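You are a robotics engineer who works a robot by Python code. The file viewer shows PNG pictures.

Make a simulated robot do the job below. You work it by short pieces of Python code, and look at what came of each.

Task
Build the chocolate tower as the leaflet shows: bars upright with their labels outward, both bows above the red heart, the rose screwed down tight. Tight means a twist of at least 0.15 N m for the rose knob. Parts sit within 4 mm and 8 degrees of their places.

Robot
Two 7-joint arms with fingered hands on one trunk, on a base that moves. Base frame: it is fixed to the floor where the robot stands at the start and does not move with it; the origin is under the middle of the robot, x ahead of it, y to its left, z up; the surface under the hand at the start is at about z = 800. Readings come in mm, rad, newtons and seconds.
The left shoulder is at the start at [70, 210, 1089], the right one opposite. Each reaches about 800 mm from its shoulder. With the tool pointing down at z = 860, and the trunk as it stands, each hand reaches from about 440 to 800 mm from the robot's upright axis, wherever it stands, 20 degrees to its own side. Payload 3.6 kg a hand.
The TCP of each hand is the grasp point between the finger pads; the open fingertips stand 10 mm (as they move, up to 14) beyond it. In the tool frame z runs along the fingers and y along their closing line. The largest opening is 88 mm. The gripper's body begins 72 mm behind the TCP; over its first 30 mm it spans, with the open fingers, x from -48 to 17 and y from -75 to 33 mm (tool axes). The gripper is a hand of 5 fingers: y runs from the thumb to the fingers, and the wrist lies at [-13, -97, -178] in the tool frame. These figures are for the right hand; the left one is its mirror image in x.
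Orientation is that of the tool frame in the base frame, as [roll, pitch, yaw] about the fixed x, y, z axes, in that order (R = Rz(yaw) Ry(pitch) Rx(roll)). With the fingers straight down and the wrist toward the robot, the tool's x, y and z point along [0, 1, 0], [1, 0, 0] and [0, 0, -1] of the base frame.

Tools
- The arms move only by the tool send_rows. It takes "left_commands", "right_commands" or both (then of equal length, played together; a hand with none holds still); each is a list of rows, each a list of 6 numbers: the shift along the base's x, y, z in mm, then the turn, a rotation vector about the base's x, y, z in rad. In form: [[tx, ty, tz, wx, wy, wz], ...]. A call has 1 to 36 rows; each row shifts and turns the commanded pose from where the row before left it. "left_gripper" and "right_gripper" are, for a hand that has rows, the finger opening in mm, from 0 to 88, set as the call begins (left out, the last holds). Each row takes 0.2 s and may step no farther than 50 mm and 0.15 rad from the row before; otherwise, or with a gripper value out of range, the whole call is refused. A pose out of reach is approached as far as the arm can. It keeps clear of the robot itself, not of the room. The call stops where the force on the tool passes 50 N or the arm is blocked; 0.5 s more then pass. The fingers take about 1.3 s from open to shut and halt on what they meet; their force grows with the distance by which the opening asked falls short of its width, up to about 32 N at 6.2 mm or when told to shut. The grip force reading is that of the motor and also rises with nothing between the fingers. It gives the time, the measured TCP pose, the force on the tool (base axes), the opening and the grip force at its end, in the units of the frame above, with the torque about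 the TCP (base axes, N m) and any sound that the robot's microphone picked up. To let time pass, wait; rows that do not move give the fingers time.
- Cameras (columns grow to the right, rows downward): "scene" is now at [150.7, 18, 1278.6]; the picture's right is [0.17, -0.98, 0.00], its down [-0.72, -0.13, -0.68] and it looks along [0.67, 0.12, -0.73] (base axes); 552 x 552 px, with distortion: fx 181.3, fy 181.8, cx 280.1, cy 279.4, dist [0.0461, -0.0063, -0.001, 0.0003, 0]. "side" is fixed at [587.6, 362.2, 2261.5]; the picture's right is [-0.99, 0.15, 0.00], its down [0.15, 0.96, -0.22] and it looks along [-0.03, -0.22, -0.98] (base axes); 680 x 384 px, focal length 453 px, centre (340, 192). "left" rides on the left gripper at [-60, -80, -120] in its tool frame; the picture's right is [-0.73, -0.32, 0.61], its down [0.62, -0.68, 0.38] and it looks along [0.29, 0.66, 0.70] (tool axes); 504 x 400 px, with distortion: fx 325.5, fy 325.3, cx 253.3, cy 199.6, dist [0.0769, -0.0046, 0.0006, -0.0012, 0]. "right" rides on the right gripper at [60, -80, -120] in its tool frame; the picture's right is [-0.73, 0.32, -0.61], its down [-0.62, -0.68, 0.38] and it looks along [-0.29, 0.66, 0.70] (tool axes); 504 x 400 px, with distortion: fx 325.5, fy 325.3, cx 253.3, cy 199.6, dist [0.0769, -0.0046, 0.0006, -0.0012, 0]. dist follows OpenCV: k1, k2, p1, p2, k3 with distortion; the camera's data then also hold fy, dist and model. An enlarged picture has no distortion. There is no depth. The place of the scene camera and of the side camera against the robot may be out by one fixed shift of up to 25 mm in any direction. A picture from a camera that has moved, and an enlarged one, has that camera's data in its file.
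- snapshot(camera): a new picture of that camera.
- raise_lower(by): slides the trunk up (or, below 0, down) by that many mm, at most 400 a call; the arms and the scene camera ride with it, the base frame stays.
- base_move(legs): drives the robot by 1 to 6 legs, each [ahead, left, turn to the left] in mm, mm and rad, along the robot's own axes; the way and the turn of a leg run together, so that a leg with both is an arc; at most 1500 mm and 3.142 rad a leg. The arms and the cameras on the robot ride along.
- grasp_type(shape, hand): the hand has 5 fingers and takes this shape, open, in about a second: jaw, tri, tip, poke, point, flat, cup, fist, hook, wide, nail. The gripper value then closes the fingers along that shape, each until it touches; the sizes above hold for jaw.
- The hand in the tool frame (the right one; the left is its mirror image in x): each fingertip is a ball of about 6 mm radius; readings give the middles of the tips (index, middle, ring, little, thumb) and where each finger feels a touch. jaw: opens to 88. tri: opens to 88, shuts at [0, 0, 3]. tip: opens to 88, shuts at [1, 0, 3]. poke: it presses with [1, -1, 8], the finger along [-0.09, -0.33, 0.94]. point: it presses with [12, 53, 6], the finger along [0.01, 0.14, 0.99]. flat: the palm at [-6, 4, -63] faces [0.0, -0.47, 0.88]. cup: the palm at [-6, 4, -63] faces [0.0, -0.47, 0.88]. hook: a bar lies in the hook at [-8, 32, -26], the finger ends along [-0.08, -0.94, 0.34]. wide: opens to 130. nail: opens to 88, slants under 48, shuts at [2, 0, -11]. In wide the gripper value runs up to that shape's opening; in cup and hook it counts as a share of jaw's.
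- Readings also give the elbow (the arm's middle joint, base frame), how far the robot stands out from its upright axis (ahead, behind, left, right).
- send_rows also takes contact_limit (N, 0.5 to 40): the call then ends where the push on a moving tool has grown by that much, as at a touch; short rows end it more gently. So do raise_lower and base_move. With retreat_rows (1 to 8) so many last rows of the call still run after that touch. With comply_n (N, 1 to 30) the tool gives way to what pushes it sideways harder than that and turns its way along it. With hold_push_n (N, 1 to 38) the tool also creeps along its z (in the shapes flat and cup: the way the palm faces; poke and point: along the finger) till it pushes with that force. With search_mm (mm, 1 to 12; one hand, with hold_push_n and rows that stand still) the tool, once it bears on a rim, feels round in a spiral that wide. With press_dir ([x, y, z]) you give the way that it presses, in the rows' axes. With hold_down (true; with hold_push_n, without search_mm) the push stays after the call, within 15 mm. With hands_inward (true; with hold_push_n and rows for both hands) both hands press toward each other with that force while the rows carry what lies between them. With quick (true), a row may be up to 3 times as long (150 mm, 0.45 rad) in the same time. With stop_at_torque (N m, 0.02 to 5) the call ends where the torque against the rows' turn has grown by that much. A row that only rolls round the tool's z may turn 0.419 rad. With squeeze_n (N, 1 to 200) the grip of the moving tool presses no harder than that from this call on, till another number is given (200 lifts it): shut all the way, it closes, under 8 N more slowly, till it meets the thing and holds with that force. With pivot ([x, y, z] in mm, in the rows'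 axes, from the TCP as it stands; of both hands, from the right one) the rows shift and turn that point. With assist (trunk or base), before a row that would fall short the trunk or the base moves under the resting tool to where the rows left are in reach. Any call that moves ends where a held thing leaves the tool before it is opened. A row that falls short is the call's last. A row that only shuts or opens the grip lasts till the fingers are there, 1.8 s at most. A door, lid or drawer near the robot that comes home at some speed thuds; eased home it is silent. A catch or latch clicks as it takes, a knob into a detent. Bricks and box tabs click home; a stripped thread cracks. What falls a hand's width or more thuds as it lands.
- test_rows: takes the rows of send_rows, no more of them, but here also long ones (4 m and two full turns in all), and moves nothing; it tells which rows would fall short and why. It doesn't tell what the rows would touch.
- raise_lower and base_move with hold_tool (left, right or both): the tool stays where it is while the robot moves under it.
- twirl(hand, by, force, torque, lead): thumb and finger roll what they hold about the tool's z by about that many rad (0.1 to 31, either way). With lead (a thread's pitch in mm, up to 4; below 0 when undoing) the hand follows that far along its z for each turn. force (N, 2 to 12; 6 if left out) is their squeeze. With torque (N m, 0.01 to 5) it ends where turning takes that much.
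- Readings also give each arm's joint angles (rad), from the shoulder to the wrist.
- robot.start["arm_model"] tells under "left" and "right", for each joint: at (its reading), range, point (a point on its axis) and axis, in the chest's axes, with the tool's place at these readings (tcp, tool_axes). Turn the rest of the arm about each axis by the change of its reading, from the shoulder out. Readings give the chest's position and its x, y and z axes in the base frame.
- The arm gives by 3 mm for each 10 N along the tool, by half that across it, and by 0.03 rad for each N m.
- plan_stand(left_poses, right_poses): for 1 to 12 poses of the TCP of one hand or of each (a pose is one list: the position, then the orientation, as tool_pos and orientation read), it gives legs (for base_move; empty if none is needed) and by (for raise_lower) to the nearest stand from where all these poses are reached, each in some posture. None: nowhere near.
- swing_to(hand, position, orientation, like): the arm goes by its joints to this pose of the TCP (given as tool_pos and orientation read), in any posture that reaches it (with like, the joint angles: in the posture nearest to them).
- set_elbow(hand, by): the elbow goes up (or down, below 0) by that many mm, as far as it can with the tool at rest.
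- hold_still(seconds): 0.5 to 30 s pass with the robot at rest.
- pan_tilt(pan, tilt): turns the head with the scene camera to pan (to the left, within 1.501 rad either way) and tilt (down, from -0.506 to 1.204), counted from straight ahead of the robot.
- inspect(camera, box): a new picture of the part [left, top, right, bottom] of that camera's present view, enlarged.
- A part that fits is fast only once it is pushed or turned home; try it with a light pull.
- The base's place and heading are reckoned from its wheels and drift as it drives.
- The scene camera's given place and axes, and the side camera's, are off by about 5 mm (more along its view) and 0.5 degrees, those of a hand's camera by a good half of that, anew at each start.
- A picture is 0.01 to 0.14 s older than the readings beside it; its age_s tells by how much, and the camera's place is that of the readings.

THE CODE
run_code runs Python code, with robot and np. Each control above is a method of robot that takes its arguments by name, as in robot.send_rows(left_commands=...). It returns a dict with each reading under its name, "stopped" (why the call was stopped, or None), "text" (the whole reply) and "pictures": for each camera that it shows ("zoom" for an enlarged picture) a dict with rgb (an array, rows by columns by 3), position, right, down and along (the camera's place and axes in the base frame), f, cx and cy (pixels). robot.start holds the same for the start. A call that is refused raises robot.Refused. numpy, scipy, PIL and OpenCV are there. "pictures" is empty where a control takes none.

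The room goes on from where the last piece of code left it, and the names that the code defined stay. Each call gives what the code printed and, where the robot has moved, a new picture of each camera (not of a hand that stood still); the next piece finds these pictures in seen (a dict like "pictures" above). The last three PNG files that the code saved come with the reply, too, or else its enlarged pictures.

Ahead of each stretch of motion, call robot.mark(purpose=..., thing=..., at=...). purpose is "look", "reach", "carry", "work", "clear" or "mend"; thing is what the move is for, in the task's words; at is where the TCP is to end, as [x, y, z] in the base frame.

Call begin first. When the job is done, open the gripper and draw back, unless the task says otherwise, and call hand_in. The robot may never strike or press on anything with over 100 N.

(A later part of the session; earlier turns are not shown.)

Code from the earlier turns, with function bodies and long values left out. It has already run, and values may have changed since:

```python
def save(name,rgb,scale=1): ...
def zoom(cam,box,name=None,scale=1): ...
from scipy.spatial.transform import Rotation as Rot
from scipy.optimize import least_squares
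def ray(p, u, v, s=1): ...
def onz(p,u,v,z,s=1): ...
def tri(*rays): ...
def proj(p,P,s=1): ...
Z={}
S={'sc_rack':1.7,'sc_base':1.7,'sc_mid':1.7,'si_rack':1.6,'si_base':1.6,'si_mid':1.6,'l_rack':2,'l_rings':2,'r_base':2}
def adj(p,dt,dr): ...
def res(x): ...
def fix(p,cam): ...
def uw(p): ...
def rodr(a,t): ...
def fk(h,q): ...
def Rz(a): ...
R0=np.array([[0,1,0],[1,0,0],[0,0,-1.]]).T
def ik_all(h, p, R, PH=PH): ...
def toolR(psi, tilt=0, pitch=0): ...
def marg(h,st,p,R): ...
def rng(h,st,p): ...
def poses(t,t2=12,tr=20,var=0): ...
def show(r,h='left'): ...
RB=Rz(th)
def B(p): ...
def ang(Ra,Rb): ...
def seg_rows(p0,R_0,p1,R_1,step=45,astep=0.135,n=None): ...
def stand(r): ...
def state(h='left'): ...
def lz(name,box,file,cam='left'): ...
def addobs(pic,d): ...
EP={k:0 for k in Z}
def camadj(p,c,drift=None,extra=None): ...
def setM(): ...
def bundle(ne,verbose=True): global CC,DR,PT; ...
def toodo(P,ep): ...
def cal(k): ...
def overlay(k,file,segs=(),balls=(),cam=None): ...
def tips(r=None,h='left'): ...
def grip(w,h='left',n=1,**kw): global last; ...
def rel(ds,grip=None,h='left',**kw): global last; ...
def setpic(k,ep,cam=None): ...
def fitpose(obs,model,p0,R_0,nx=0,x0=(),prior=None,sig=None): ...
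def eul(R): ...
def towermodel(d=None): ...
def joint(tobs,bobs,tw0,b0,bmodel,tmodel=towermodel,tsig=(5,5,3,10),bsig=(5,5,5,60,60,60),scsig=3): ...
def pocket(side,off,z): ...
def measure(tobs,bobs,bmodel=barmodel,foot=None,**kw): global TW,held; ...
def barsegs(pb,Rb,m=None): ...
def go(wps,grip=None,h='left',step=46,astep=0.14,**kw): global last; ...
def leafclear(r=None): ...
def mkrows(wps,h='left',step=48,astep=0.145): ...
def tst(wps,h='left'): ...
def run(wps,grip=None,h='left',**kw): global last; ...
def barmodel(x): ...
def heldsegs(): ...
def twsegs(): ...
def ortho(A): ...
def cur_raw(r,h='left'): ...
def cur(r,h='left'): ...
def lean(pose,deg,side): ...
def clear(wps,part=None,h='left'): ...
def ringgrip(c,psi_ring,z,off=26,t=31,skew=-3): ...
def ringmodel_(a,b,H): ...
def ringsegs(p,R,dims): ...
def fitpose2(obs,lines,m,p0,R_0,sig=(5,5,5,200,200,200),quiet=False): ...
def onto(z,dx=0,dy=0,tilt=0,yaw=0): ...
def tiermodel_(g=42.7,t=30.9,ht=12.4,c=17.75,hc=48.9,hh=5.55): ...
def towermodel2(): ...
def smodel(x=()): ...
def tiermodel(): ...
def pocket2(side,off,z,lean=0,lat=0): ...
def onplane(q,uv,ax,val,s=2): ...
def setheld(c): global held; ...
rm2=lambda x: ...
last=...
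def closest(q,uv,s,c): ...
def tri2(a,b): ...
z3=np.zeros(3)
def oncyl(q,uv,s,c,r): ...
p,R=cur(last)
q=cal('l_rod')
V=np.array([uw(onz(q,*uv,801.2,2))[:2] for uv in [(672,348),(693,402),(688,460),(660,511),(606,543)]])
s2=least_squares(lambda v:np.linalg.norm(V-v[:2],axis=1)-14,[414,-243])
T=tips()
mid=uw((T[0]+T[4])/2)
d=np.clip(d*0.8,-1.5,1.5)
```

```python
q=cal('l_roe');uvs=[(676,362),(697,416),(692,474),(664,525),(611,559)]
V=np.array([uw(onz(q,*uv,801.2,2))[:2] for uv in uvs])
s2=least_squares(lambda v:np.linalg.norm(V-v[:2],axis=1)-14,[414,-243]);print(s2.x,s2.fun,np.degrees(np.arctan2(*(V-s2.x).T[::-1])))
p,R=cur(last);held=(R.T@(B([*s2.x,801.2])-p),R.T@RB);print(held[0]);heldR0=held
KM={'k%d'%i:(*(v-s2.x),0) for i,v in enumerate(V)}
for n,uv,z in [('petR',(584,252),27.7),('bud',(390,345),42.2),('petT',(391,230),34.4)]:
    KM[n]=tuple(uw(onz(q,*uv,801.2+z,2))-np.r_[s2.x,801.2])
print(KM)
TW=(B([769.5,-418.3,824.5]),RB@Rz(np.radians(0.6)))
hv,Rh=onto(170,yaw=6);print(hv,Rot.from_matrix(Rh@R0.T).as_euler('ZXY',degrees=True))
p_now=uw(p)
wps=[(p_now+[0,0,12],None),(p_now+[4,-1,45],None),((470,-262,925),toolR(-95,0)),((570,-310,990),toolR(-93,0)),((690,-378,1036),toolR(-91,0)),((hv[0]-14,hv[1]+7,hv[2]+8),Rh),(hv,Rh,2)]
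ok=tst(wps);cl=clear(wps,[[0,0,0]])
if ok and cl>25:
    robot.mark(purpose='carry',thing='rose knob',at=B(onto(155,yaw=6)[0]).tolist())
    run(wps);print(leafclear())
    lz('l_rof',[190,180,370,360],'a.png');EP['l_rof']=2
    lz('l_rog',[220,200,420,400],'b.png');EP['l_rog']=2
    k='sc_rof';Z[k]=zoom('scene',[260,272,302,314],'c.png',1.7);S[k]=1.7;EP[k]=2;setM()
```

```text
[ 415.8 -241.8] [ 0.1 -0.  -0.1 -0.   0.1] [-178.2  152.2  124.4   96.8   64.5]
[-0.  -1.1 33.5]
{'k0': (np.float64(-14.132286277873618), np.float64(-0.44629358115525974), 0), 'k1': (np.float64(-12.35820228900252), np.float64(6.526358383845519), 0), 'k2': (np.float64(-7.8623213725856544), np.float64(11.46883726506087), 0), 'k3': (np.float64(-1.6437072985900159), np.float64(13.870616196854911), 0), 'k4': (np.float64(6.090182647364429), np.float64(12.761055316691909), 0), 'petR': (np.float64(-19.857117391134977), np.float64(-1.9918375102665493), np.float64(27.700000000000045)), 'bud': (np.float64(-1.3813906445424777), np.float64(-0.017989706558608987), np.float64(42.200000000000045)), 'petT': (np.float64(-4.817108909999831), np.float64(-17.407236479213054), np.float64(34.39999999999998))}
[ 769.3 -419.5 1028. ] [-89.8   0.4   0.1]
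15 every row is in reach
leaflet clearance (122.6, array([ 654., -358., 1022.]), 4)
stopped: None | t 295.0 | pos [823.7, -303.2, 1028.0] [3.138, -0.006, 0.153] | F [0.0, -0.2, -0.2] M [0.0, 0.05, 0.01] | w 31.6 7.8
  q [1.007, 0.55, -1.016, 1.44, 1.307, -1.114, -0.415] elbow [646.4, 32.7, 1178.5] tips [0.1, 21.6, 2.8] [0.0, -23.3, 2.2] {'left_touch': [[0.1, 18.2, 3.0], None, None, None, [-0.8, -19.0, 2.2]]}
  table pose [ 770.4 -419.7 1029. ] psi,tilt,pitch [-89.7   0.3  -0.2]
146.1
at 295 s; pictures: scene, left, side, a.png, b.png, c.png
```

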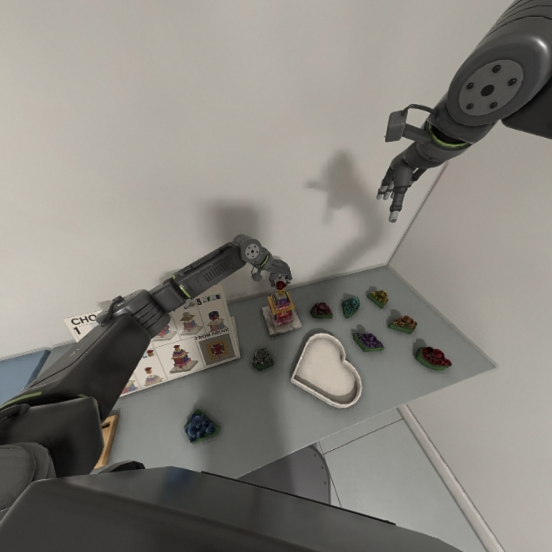

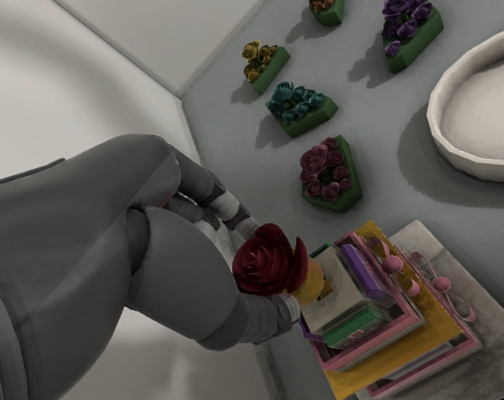

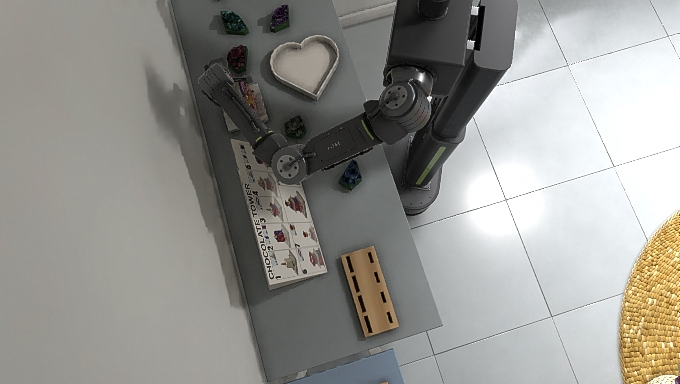

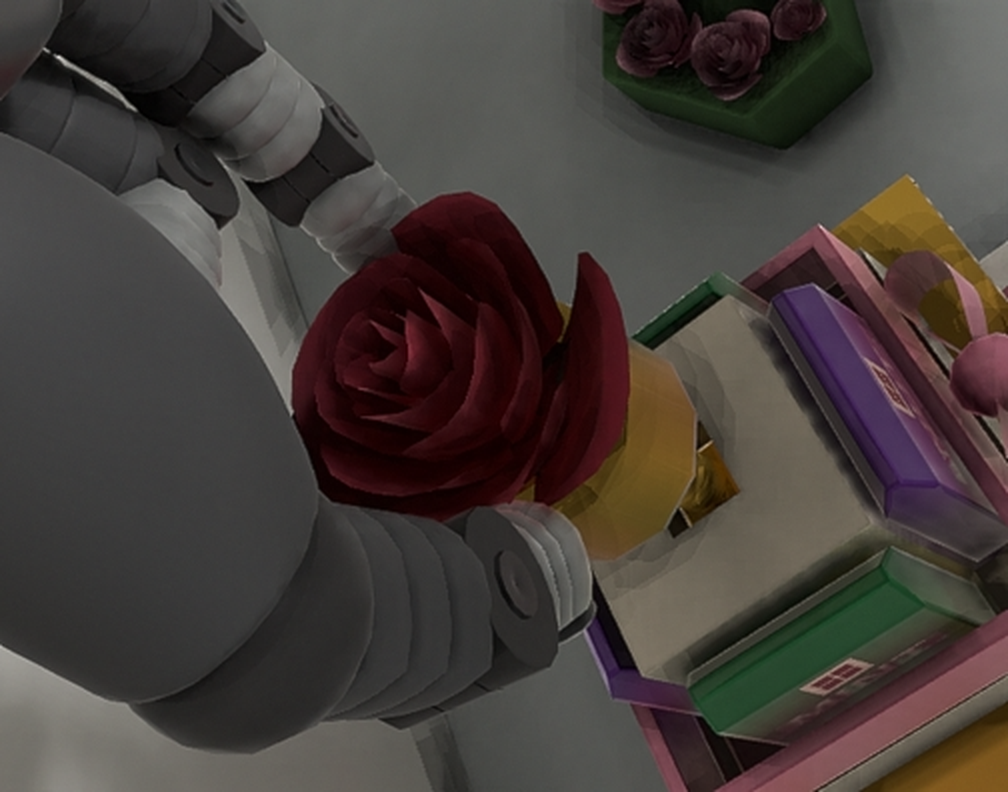

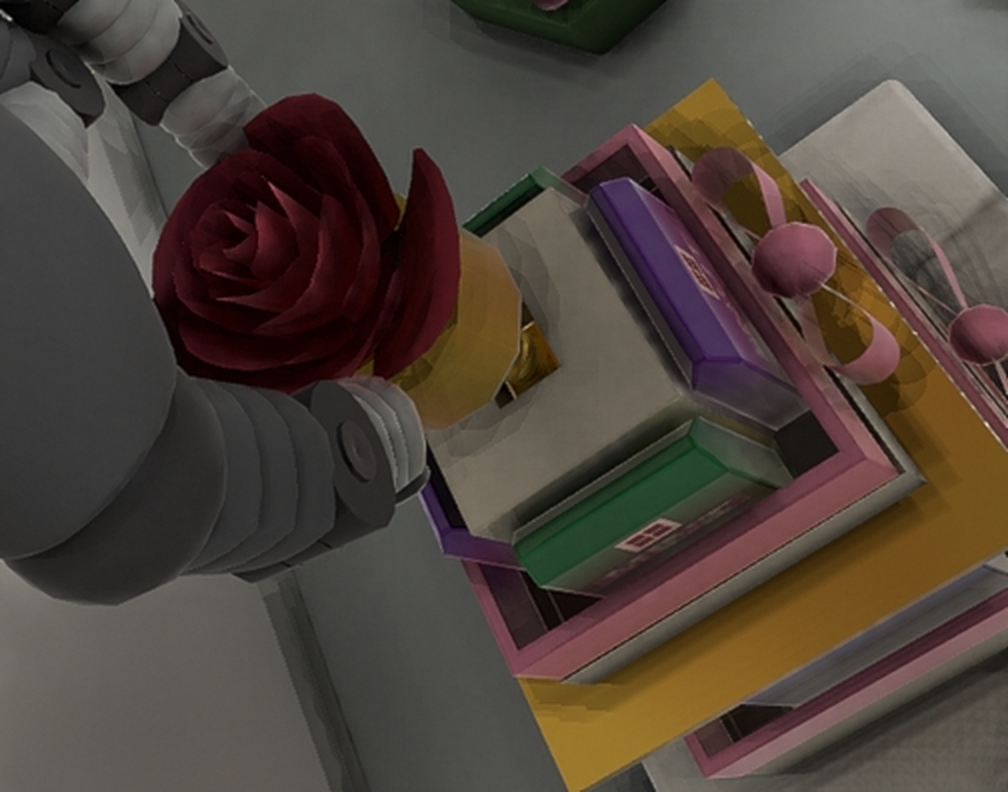

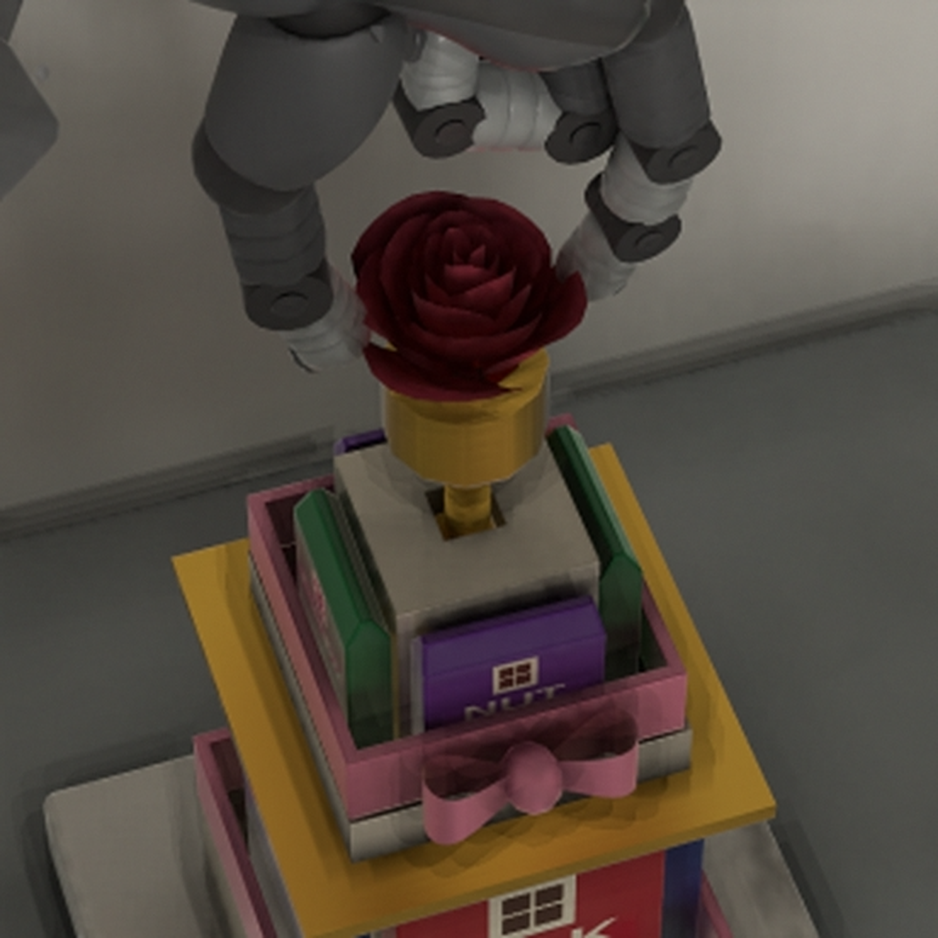

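```python
# rod tip relative to the tier, from the ring hover pictures
Tt=(B([771.0,-418.2,824.1]),RB@Rz(np.radians(0.69)))
x,e=tri2(('l_r2f',(398,350),z3),('sc_r2f',(467,343),np.array([2.8,0.4,-1.5])));rodrel=Tt[1].T@(B(x)-Tt[0]);print('rod in tier',rodrel,e)
Tt=(B([770.1,-419.1,823.5]),RB@Rz(np.radians(0.86)))
x,e=tri2(('l_s1d',(497,227),z3),('sc_s1d',(485,371),np.array([2.3,0.5,-2.6])));print('rod in tier earlier',Tt[1].T@(B(x)-Tt[0]),e)
ang0=np.radians(182.9)
km={('k%d'%i):(14.05*np.cos(ang0-i*np.pi/6),14.05*np.sin(ang0-i*np.pi/6),0) for i in range(-2,6)}
km.update({k:KM[k] for k in('petR','bud','petT')})
def tier2():
    m=tiermodel();m['hFL']=(-5.67,5.67,148.6);return m
tob={'l_rog':dict(cFR=(555,187),cBL=(467,533),cFL=(684,393),gFR=(712,78),hFL=(560,366),hBL=(500,408),tFL=(903,476)),
     'sc_rof':dict(cBL=(333,457),cFL=(396,613),cFR=(598,560),gBL=(171,557),gFR=(775,806),gBR=(609,444),tFL=(349,821),tFR=(690,733),hFL=(445,540),hFR=(507,524))}
bob={'l_rof':dict(k0=(676,363),k1=(697,417),k2=(692,474),k3=(664,525),k4=(611,559),petR=(584,252),bud=(390,345),petT=(391,231)),
     'sc_rof':{'k1':(470,488),'k2':(428,480),'k3':(398,455),'k0':(510,479),'k-1':(538,452)}}
measure(tob,bob,bmodel=lambda x:km,tmodel=tier2,foot=[0,0,0],tsig=(4,4,3,25),bsig=(1.5,1.5,1.5,10,10,30))
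```

```text
rod in tier [  1.2  -1.  158.2] 0.15675974820979896
rod in tier earlier [  0.8   0.6 159.3] 0.1677993191507537
  l_rog {'cFR': [-0.6, 0.0], 'cBL': [0.7, -0.0], 'cFL': [-0.6, 0.4], 'gFR': [0.7, -0.0], 'hFL': [0.4, 0.1], 'hBL': [-0.0, 0.3], 'tFL': [0.3, -0.7]}
  sc_rof {'cBL': [0.3, -0.3], 'cFL': [0.1, 0.0], 'cFR': [-0.0, 0.0], 'gBL': [0.2, 0.0], 'gFR': [-0.2, -0.0], 'gBR': [0.3, 0.1], 'tFL': [0.1, 0.0], 'tFR': [-0.1, -0.9], 'hFL': [-0.3, 0.1], 'hFR': [0.0, 0.0]}
  l_rof {'k0': [-0.4, -0.4], 'k1': [0.0, -0.6], 'k2': [0.1, 0.1], 'k3': [-0.4, 0.5], 'k4': [-0.0, -0.1], 'petR': [-0.1, -0.1], 'bud': [0.2, 0.0], 'petT': [-0.1, 0.2]}
  sc_rof {'k1': [-0.3, 0.1], 'k2': [-0.4, -0.2], 'k3': [-0.4, -0.2], 'k0': [0.2, 0.2], 'k-1': [0.8, 0.8]}
tower [ 769.5 -417.6  825.5] [0.53, 0.0, 0.0] | part [ 770.9 -419.   994.7] [7.9, 0.01, -0.31] | scene shift [ 2.8  0.9 -2.3]
foot in tool [ 0.2 -0.8 34.3] foot in tower [  1.3  -1.4 169.2] top in tower [  1.3  -1.4 169.2]
at 295 s; pictures: none, as the robot has not moved
```

```python
rel([(0,0.3,-7),(0,0,-4),(0,0,-3),(0,0,-3)],contact_limit=2)
p,R=cur(last);print(TW[1].T@(p+R@held[0]-TW[0]))
lz('l_roh',[190,180,370,360],'a.png');EP['l_roh']=2
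lz('l_roi',[220,200,420,400],'b.png');EP['l_roi']=2
k='sc_roh';Z[k]=zoom('scene',[260,272,302,314],'c.png',1.7);S[k]=1.7;EP[k]=2;setM()
```

```text
stopped: None | t 296.7 | pos [823.4, -302.9, 1010.7] [3.138, -0.006, 0.153] | F [-0.9, -1.1, -1.3] M [-0.04, 0.0, -0.02] | w 31.5 7.4
  q [0.981, 0.541, -1.023, 1.417, 1.297, -1.082, -0.438] elbow [647.1, 32.2, 1168.4] tips [0.1, 21.6, 2.8] [-1.6, -23.3, 2.1] {'left_touch': [[-0.2, 18.4, 3.2], None, None, None, [-0.4, -19.1, 1.1]]}
  table pose [ 769.4 -420.7 1010.4] psi,tilt,pitch [-89.7   0.3  -0.2]
[  0.2  -2.4 150.6]
at 297 s; pictures: scene, left, side, a.png, b.png, c.png
```

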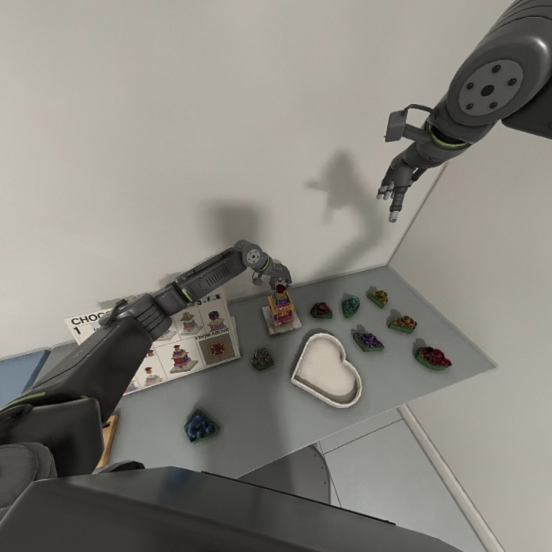

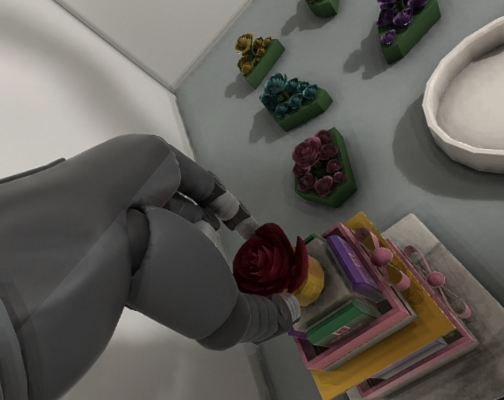

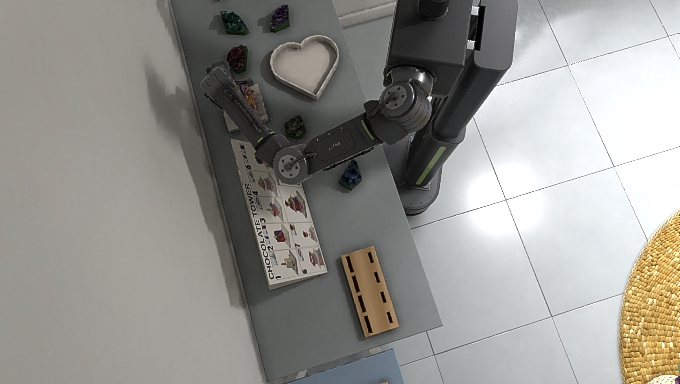

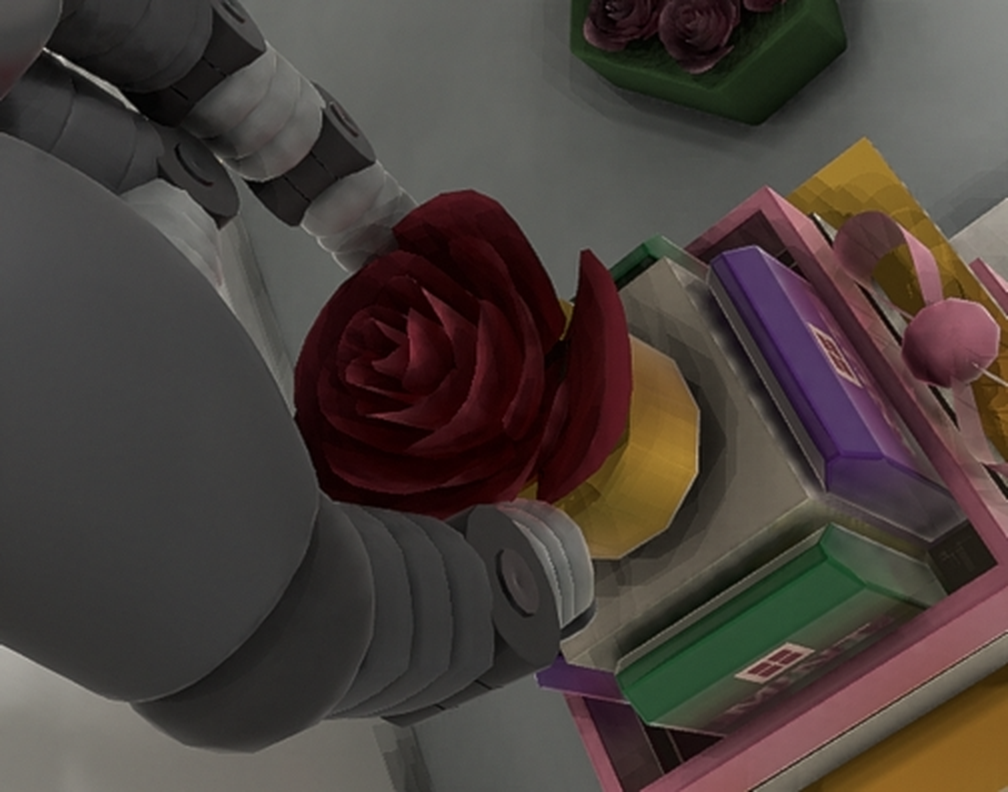

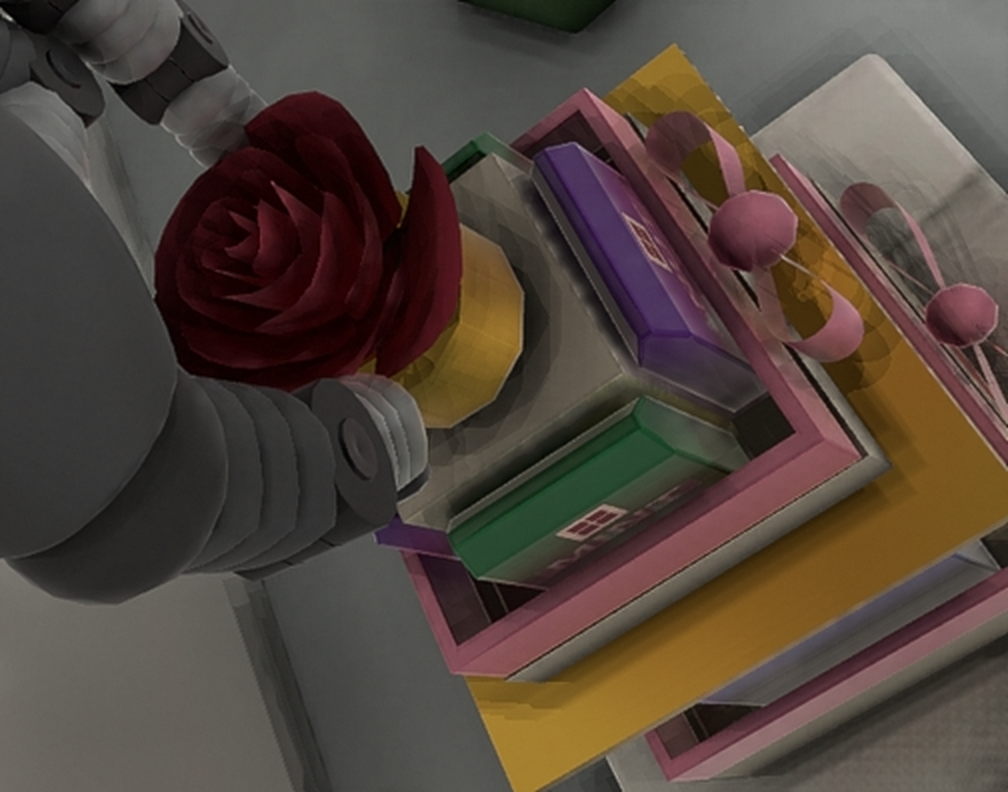

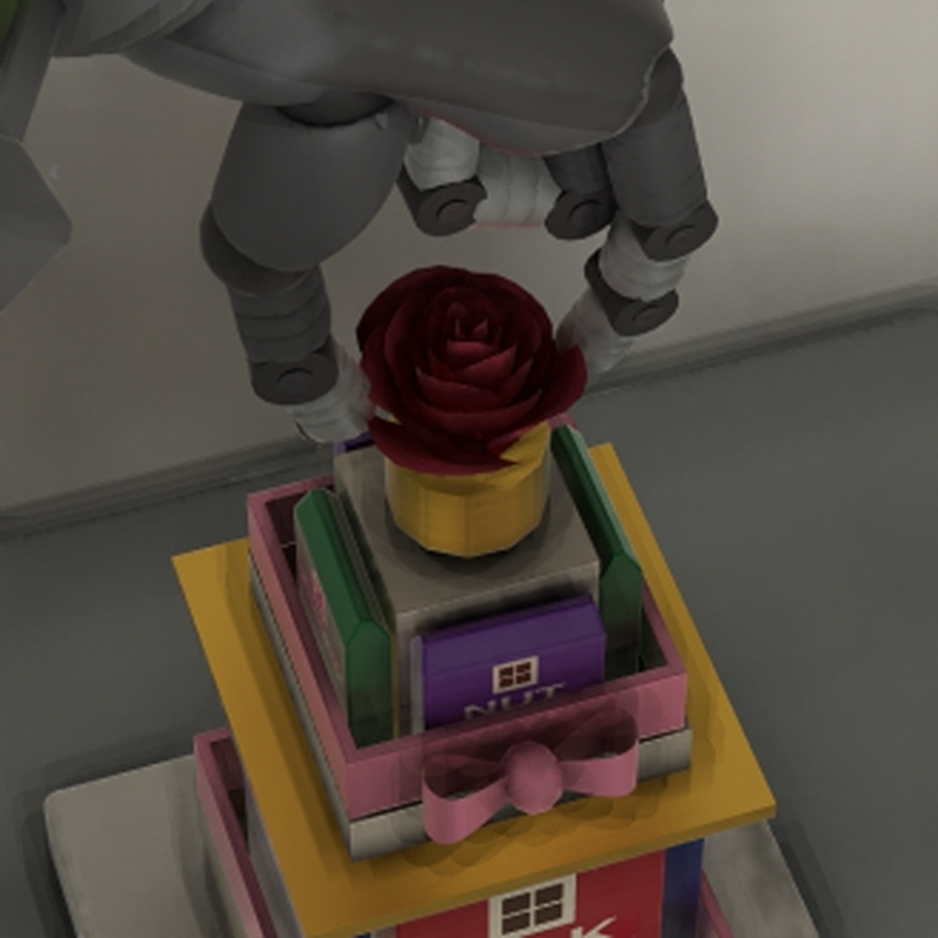

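```python
tobS=tob['sc_rof']
tob={'l_roi':dict(cFR=(491,152),cBL=(404,522),cFL=(625,372),gFR=(676,43),tFL=(868,456)),'sc_roh':{k:v for k,v in tobS.items() if k[0]!='h'}}
bob={'l_roh':dict(k0=(678,362),k1=(700,415),k2=(695,473),k3=(667,525),k4=(614,559),petR=(585,250),bud=(392,344),petT=(393,230)),
     'sc_roh':{'k1':(467,557),'k2':(424,549),'k3':(396,524),'k0':(508,548),'k-1':(538,523)}}
measure(tob,bob,bmodel=lambda x:km,tmodel=tier2,foot=[0,0,0],tsig=(4,4,3,25),bsig=(1.5,1.5,1.5,10,10,30))
rel([(0,0,-1.5),(0,0,-1.5),(0,0,-1.5)],contact_limit=2)
k='sc_roj';Z[k]=zoom('scene',[260,272,302,314],'c.png',1.7);S[k]=1.7;EP[k]=2;setM()
lz('l_roj',[190,180,370,360],'a.png');EP['l_roj']=2;setM()
```

```text
l_roi {'cFR': [0.2, 0.1], 'cBL': [-0.1, -0.2], 'cFL': [-0.2, -0.1], 'gFR': [0.1, 0.2], 'tFL': [0.1, -0.2]}
  sc_roh {'cBL': [0.1, -0.2], 'cFL': [0.0, 0.1], 'cFR': [-0.1, 0.1], 'gBL': [0.0, 0.2], 'gFR': [-0.2, -0.0], 'gBR': [0.1, 0.2], 'tFL': [-0.0, 0.1], 'tFR': [-0.2, -0.9]}
  l_roh {'k0': [-0.2, -0.3], 'k1': [0.1, -0.4], 'k2': [0.2, 0.3], 'k3': [-0.3, 0.6], 'k4': [0.0, -0.0], 'petR': [0.0, -0.1], 'bud': [0.2, 0.0], 'petT': [-0.2, 0.2]}
  sc_roh {'k1': [-0.1, 0.0], 'k2': [0.1, -0.2], 'k3': [-0.1, -0.2], 'k0': [0.1, 0.2], 'k-1': [0.3, 0.4]}
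tower [ 768.6 -418.5  824.8] [0.64, 0.0, 0.0] | part [ 769.2 -419.4  976.8] [8.04, 0.07, -0.18] | scene shift [ 2.4 -0.4 -3.1]
foot in tool [-0.4 -1.4 33.6] foot in tower [  0.6  -1.  152. ] top in tower [  0.6  -1.  152. ]
stopped: stopped in row 3 (left hand): the force on the tool changed by as much as was asked; the commanded pose now lies on the row's line, as far along as the tool got | t 297.9 | pos [823.0, -303.0, 1010.5] [3.138, -0.006, 0.153] | F [0.1, 1.0, 1.1] M [-0.02, 0.0, -0.03] | w 31.6 8.1
  q [0.979, 0.539, -1.021, 1.419, 1.295, -1.082, -0.436] elbow [647.1, 32.2, 1168.4] tips [0.1, 21.6, 2.8] [0.2, -23.9, 2.1] {'left_touch': [[-0.8, 17.8, 3.3], None, None, None, [-0.6, -18.5, 2.5]]}
  table pose [ 769.  -420.8 1010.2] psi,tilt,pitch [-89.7   0.3  -0.2]
at 298 s; pictures: scene, side, c.png, a.png
```

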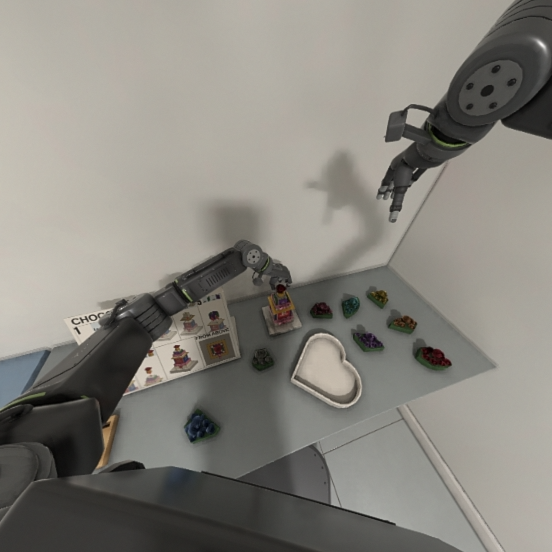

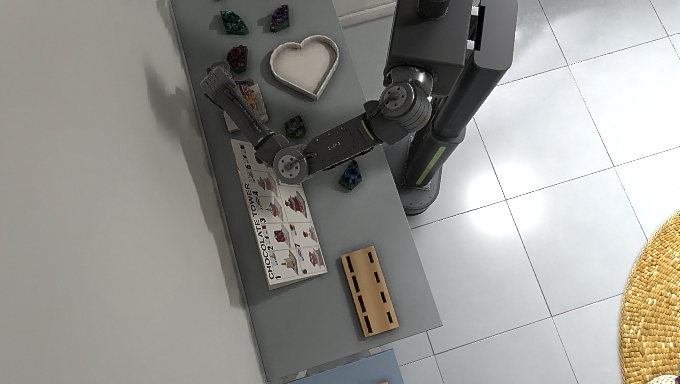

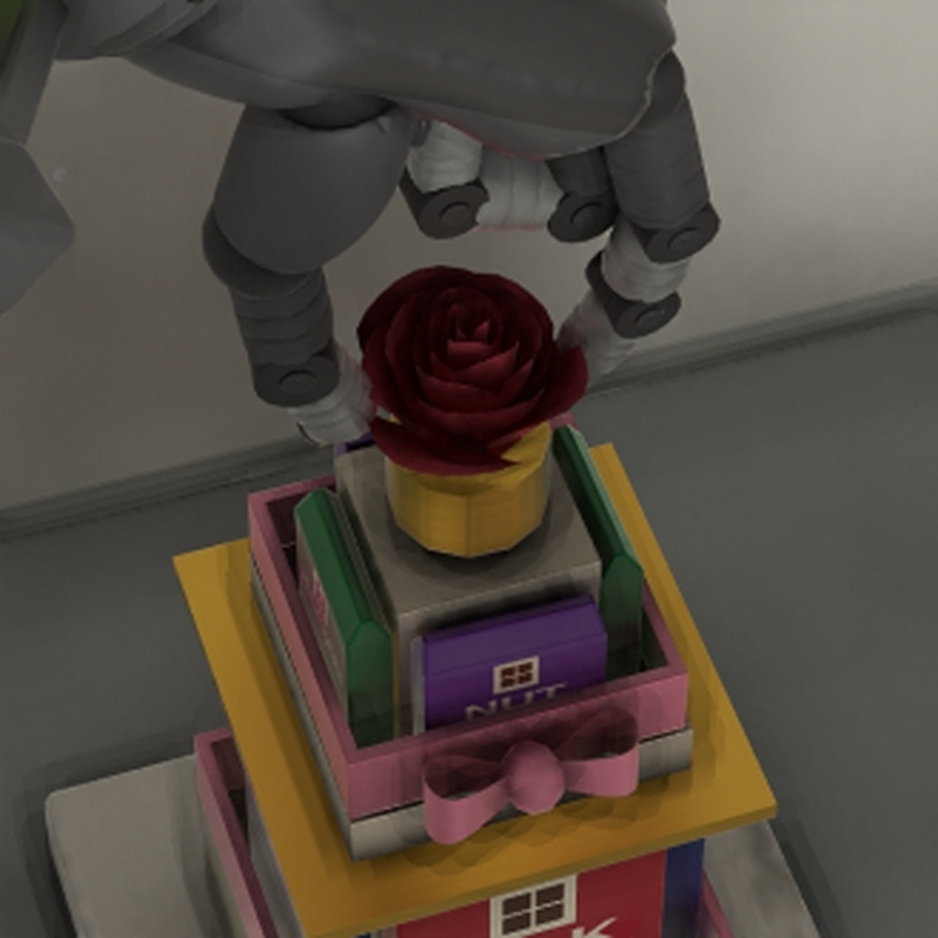

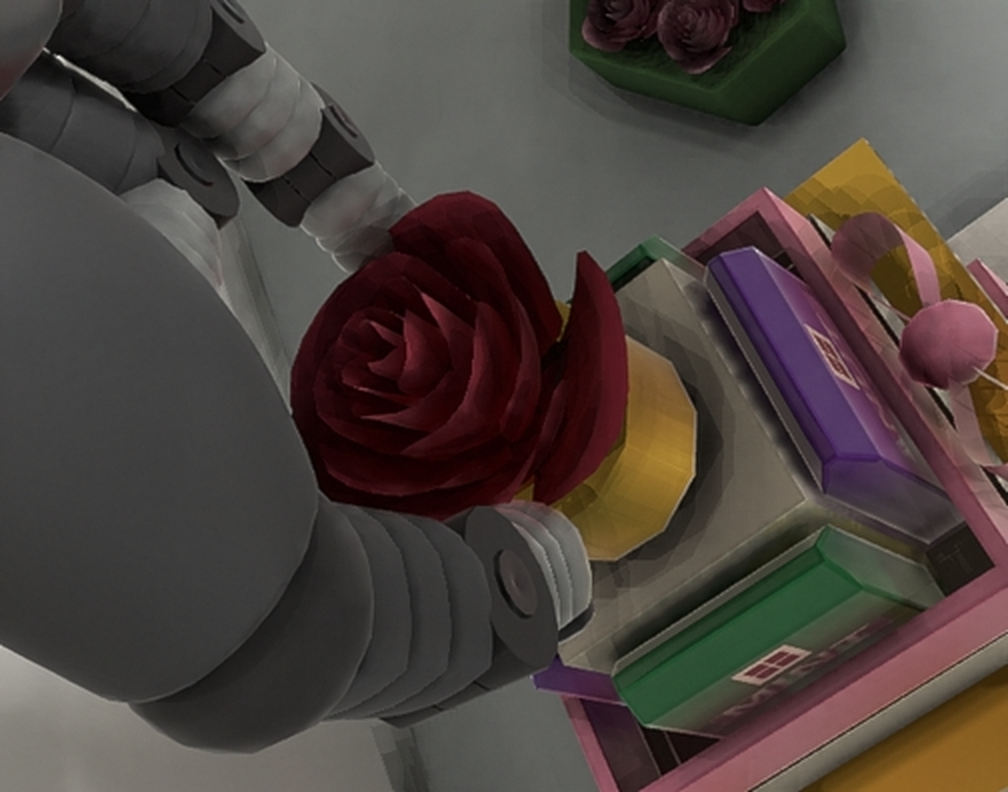

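```python
robot.mark(purpose='work',thing='rose knob',at=B([769,-420,1007]).tolist())
last=robot.twirl(hand='left',by=6.3,force=7,torque=0.12,lead=1.25)
print(last['text'][:600]);show(last);state()
k='sc_rok';Z[k]=zoom('scene',[260,272,302,314],'c.png',1.7);S[k]=1.7;EP[k]=2;setM()
lz('l_rok',[190,180,370,360],'a.png');EP['l_rok']=2;setM()
print({k:v for k,v in last.items() if k not in('text','pictures','_cam') and not k.startswith('right')})
```

```text
clock: 322.3
left_tool_pos: [822.4, -302.4, 1007.3]
left_orientation: [-3.138, -0.007, 0.155]
left_wrist_force: [-0.7, 1.2, -0.5]
left_moment: [-0.02, -0.02, 0.01]
left_gripper_width: 39.7
left_gripper_force: 0.1
left_shape: tip
left_fingertips: [[0.1, 25.9, 3.9], [6.8, -2.6, -43.9], [21.0, -5.1, -48.8], [31.0, -5.5, -55.3], [-0.5, -27.7, 1.7]]
left_joint angles: [0.981, 0.539, -1.026, 1.421, 1.288, -1.087, -0.431]
left_elbow: [647.1, 32.2, 1168.4]
right_tool_pos: [722.3, -504.9, 1344.6]
right_orientation: [-3.139, 0.001, 1.246]
right_wrist_force: [-0.4, 0.9, 0.4]
right_moment: [0.02, -0.02, 0
stopped: None | t 322.3 | pos [822.4, -302.4, 1007.3] [-3.138, -0.007, 0.155] | F [-0.7, 1.2, -0.5] M [-0.02, -0.02, 0.01] | w 39.7 0.1
  q [0.981, 0.539, -1.026, 1.421, 1.288, -1.087, -0.431] elbow [647.1, 32.2, 1168.4] tips [0.1, 25.9, 3.9] [-0.5, -27.7, 1.7] {}
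  table pose [ 770.5 -419.5 1009.4] psi,tilt,pitch [-89.6   0.4   0.3]
{'stopped': None, 'clock': 322.3, 'left_tool_pos': [822.4, -302.4, 1007.3], 'left_orientation': [-3.138, -0.007, 0.155], 'left_wrist_force': [-0.7, 1.2, -0.5], 'left_moment': [-0.02, -0.02, 0.01], 'left_gripper_width': 39.7, 'left_gripper_force': 0.1, 'left_shape': 'tip', 'left_fingertips': [[0.1, 25.9, 3.9], [6.8, -2.6, -43.9], [21.0, -5.1, -48.8], [31.0, -5.5, -55.3], [-0.5, -27.7, 1.7]], 'left_joint angles': [0.981, 0.539, -1.026, 1.421, 1.288, -1.087, -0.431], 'left_elbow': [647.1, 32.2, 1168.4], 'trunk travel left (down, up)': [-848.0, 92.0], 'robot x, y, heading': [243.0, -197.3, -0.322], 'stands out': [638.0, 267.0, 425.0, 449.0], 'chest position': [247.1, -199.0, 1312.7], 'chest axes': [[0.9476, -0.3193, -0.0032], [0.3193, 0.9477, 0.0001], [0.003, -0.0011, 1.0]], 'head pan, tilt': [0.175, 0.822], 'fingers rolled': 6.301, 'strokes': 12}
at 322 s; pictures: scene, left, side, c.png, a.png
```

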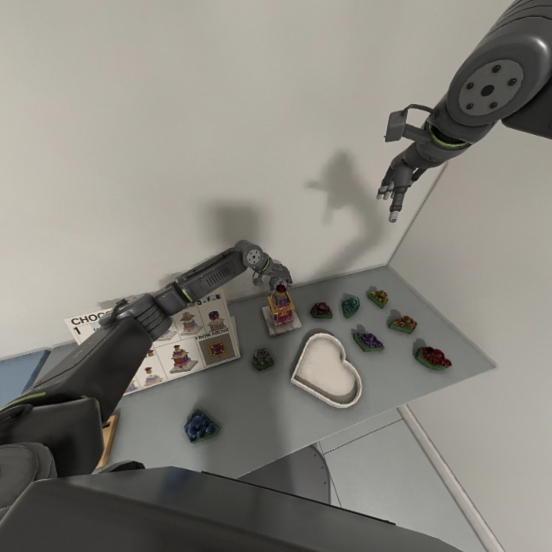

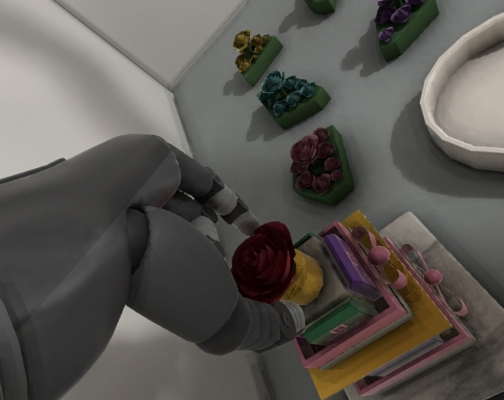

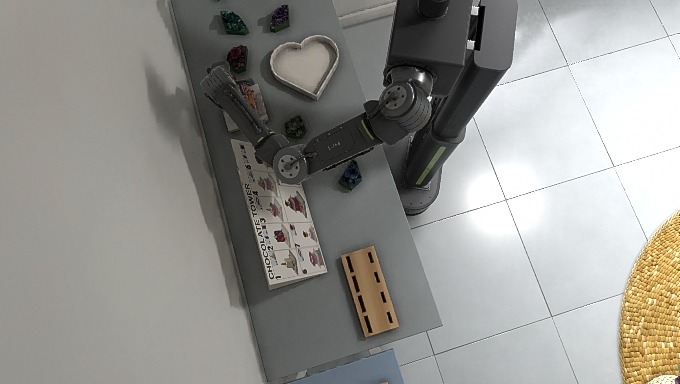

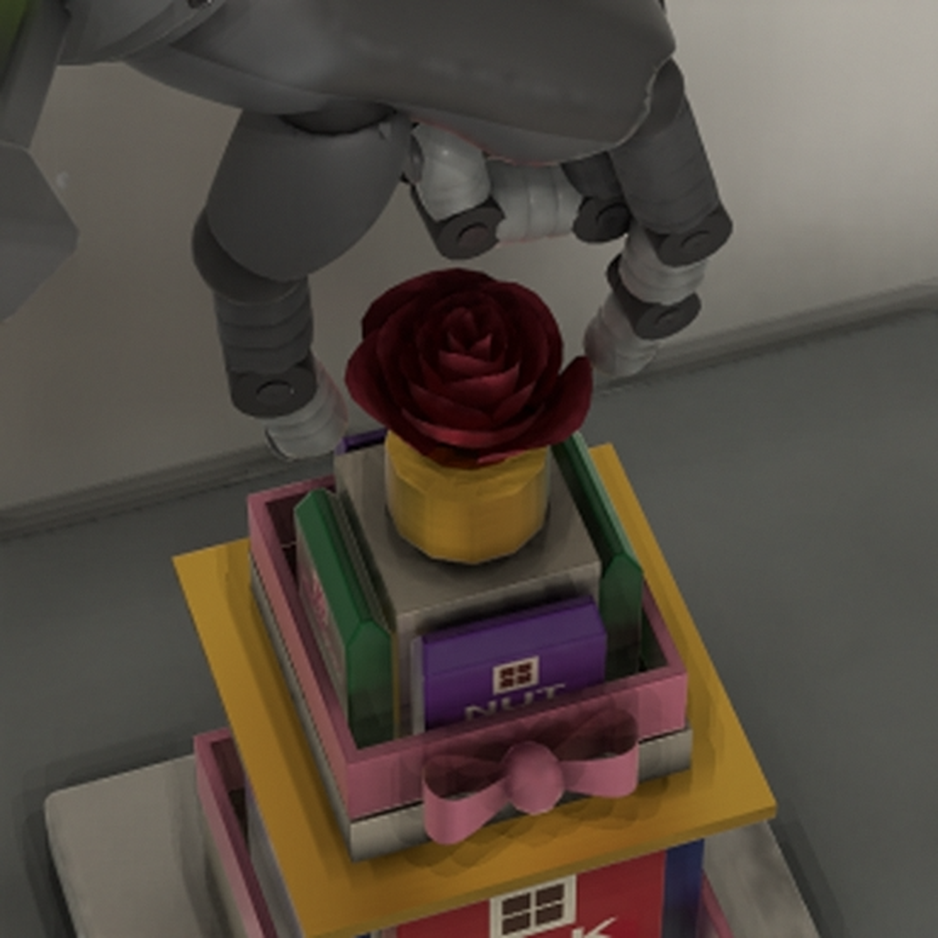

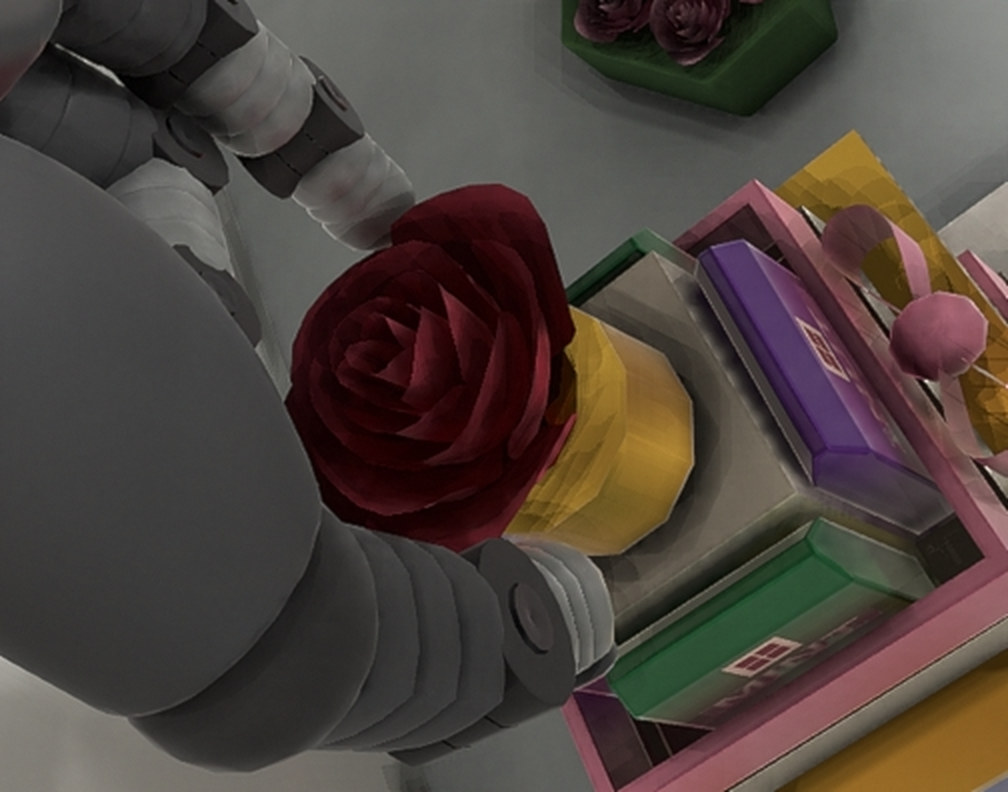

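```python
print(last['text'][-500:])
last=robot.twirl(hand='left',by=7.0,force=8,torque=0.12,lead=1.5)
show(last);state();print(last['text'][-300:])
k='sc_rol';Z[k]=zoom('scene',[260,272,302,314],'c.png',1.7);S[k]=1.7;EP[k]=2;setM()
lz('l_rol',[190,180,370,360],'a.png');EP['l_rol']=2;setM()
```

```text
], [-22.8, 49.7, -0.4], [-35.8, 48.1, -15.3], [-0.9, -49.5, 0.5]]
right_joint angles: [2.185, 0.677, -1.714, 1.693, 1.524, -1.414, 1.021]
right_elbow: [389.2, -645.5, 1456.6]
trunk travel left (down, up): [-848.0, 92.0]
robot x, y, heading: [243.0, -197.3, -0.322]
stands out: [638.0, 267.0, 425.0, 449.0]
chest position: [247.1, -199.0, 1312.7]
chest axes: [[0.9476, -0.3193, -0.0032], [0.3193, 0.9477, 0.0001], [0.003, -0.0011, 1.0]]
head pan, tilt: [0.175, 0.822]
fingers rolled: 6.301
strokes: 12
stopped: None | t 351.1 | pos [822.1, -302.4, 1007.1] [-3.138, -0.007, 0.155] | F [-0.7, -1.1, 0.9] M [0.0, 0.03, 0.02] | w 39.0 0.1
  q [0.977, 0.538, -1.026, 1.417, 1.288, -1.084, -0.435] elbow [643.5, 30.8, 1169.4] tips [0.0, 24.8, 3.5] [0.6, -28.4, 1.9] {}
  table pose [ 769.8 -419.9 1007.5] psi,tilt,pitch [-89.7   0.4   0.4]
up): [-848.0, 92.0]
robot x, y, heading: [243.0, -197.3, -0.322]
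stands out: [638.0, 267.0, 424.0, 449.0]
chest position: [247.1, -199.0, 1312.7]
chest axes: [[0.9476, -0.3193, -0.0032], [0.3193, 0.9476, 0.0001], [0.003, -0.0011, 1.0]]
head pan, tilt: [0.175, 0.822]
fingers rolled: 7.016
strokes: 13
at 351 s; pictures: scene, side, c.png, a.png
```

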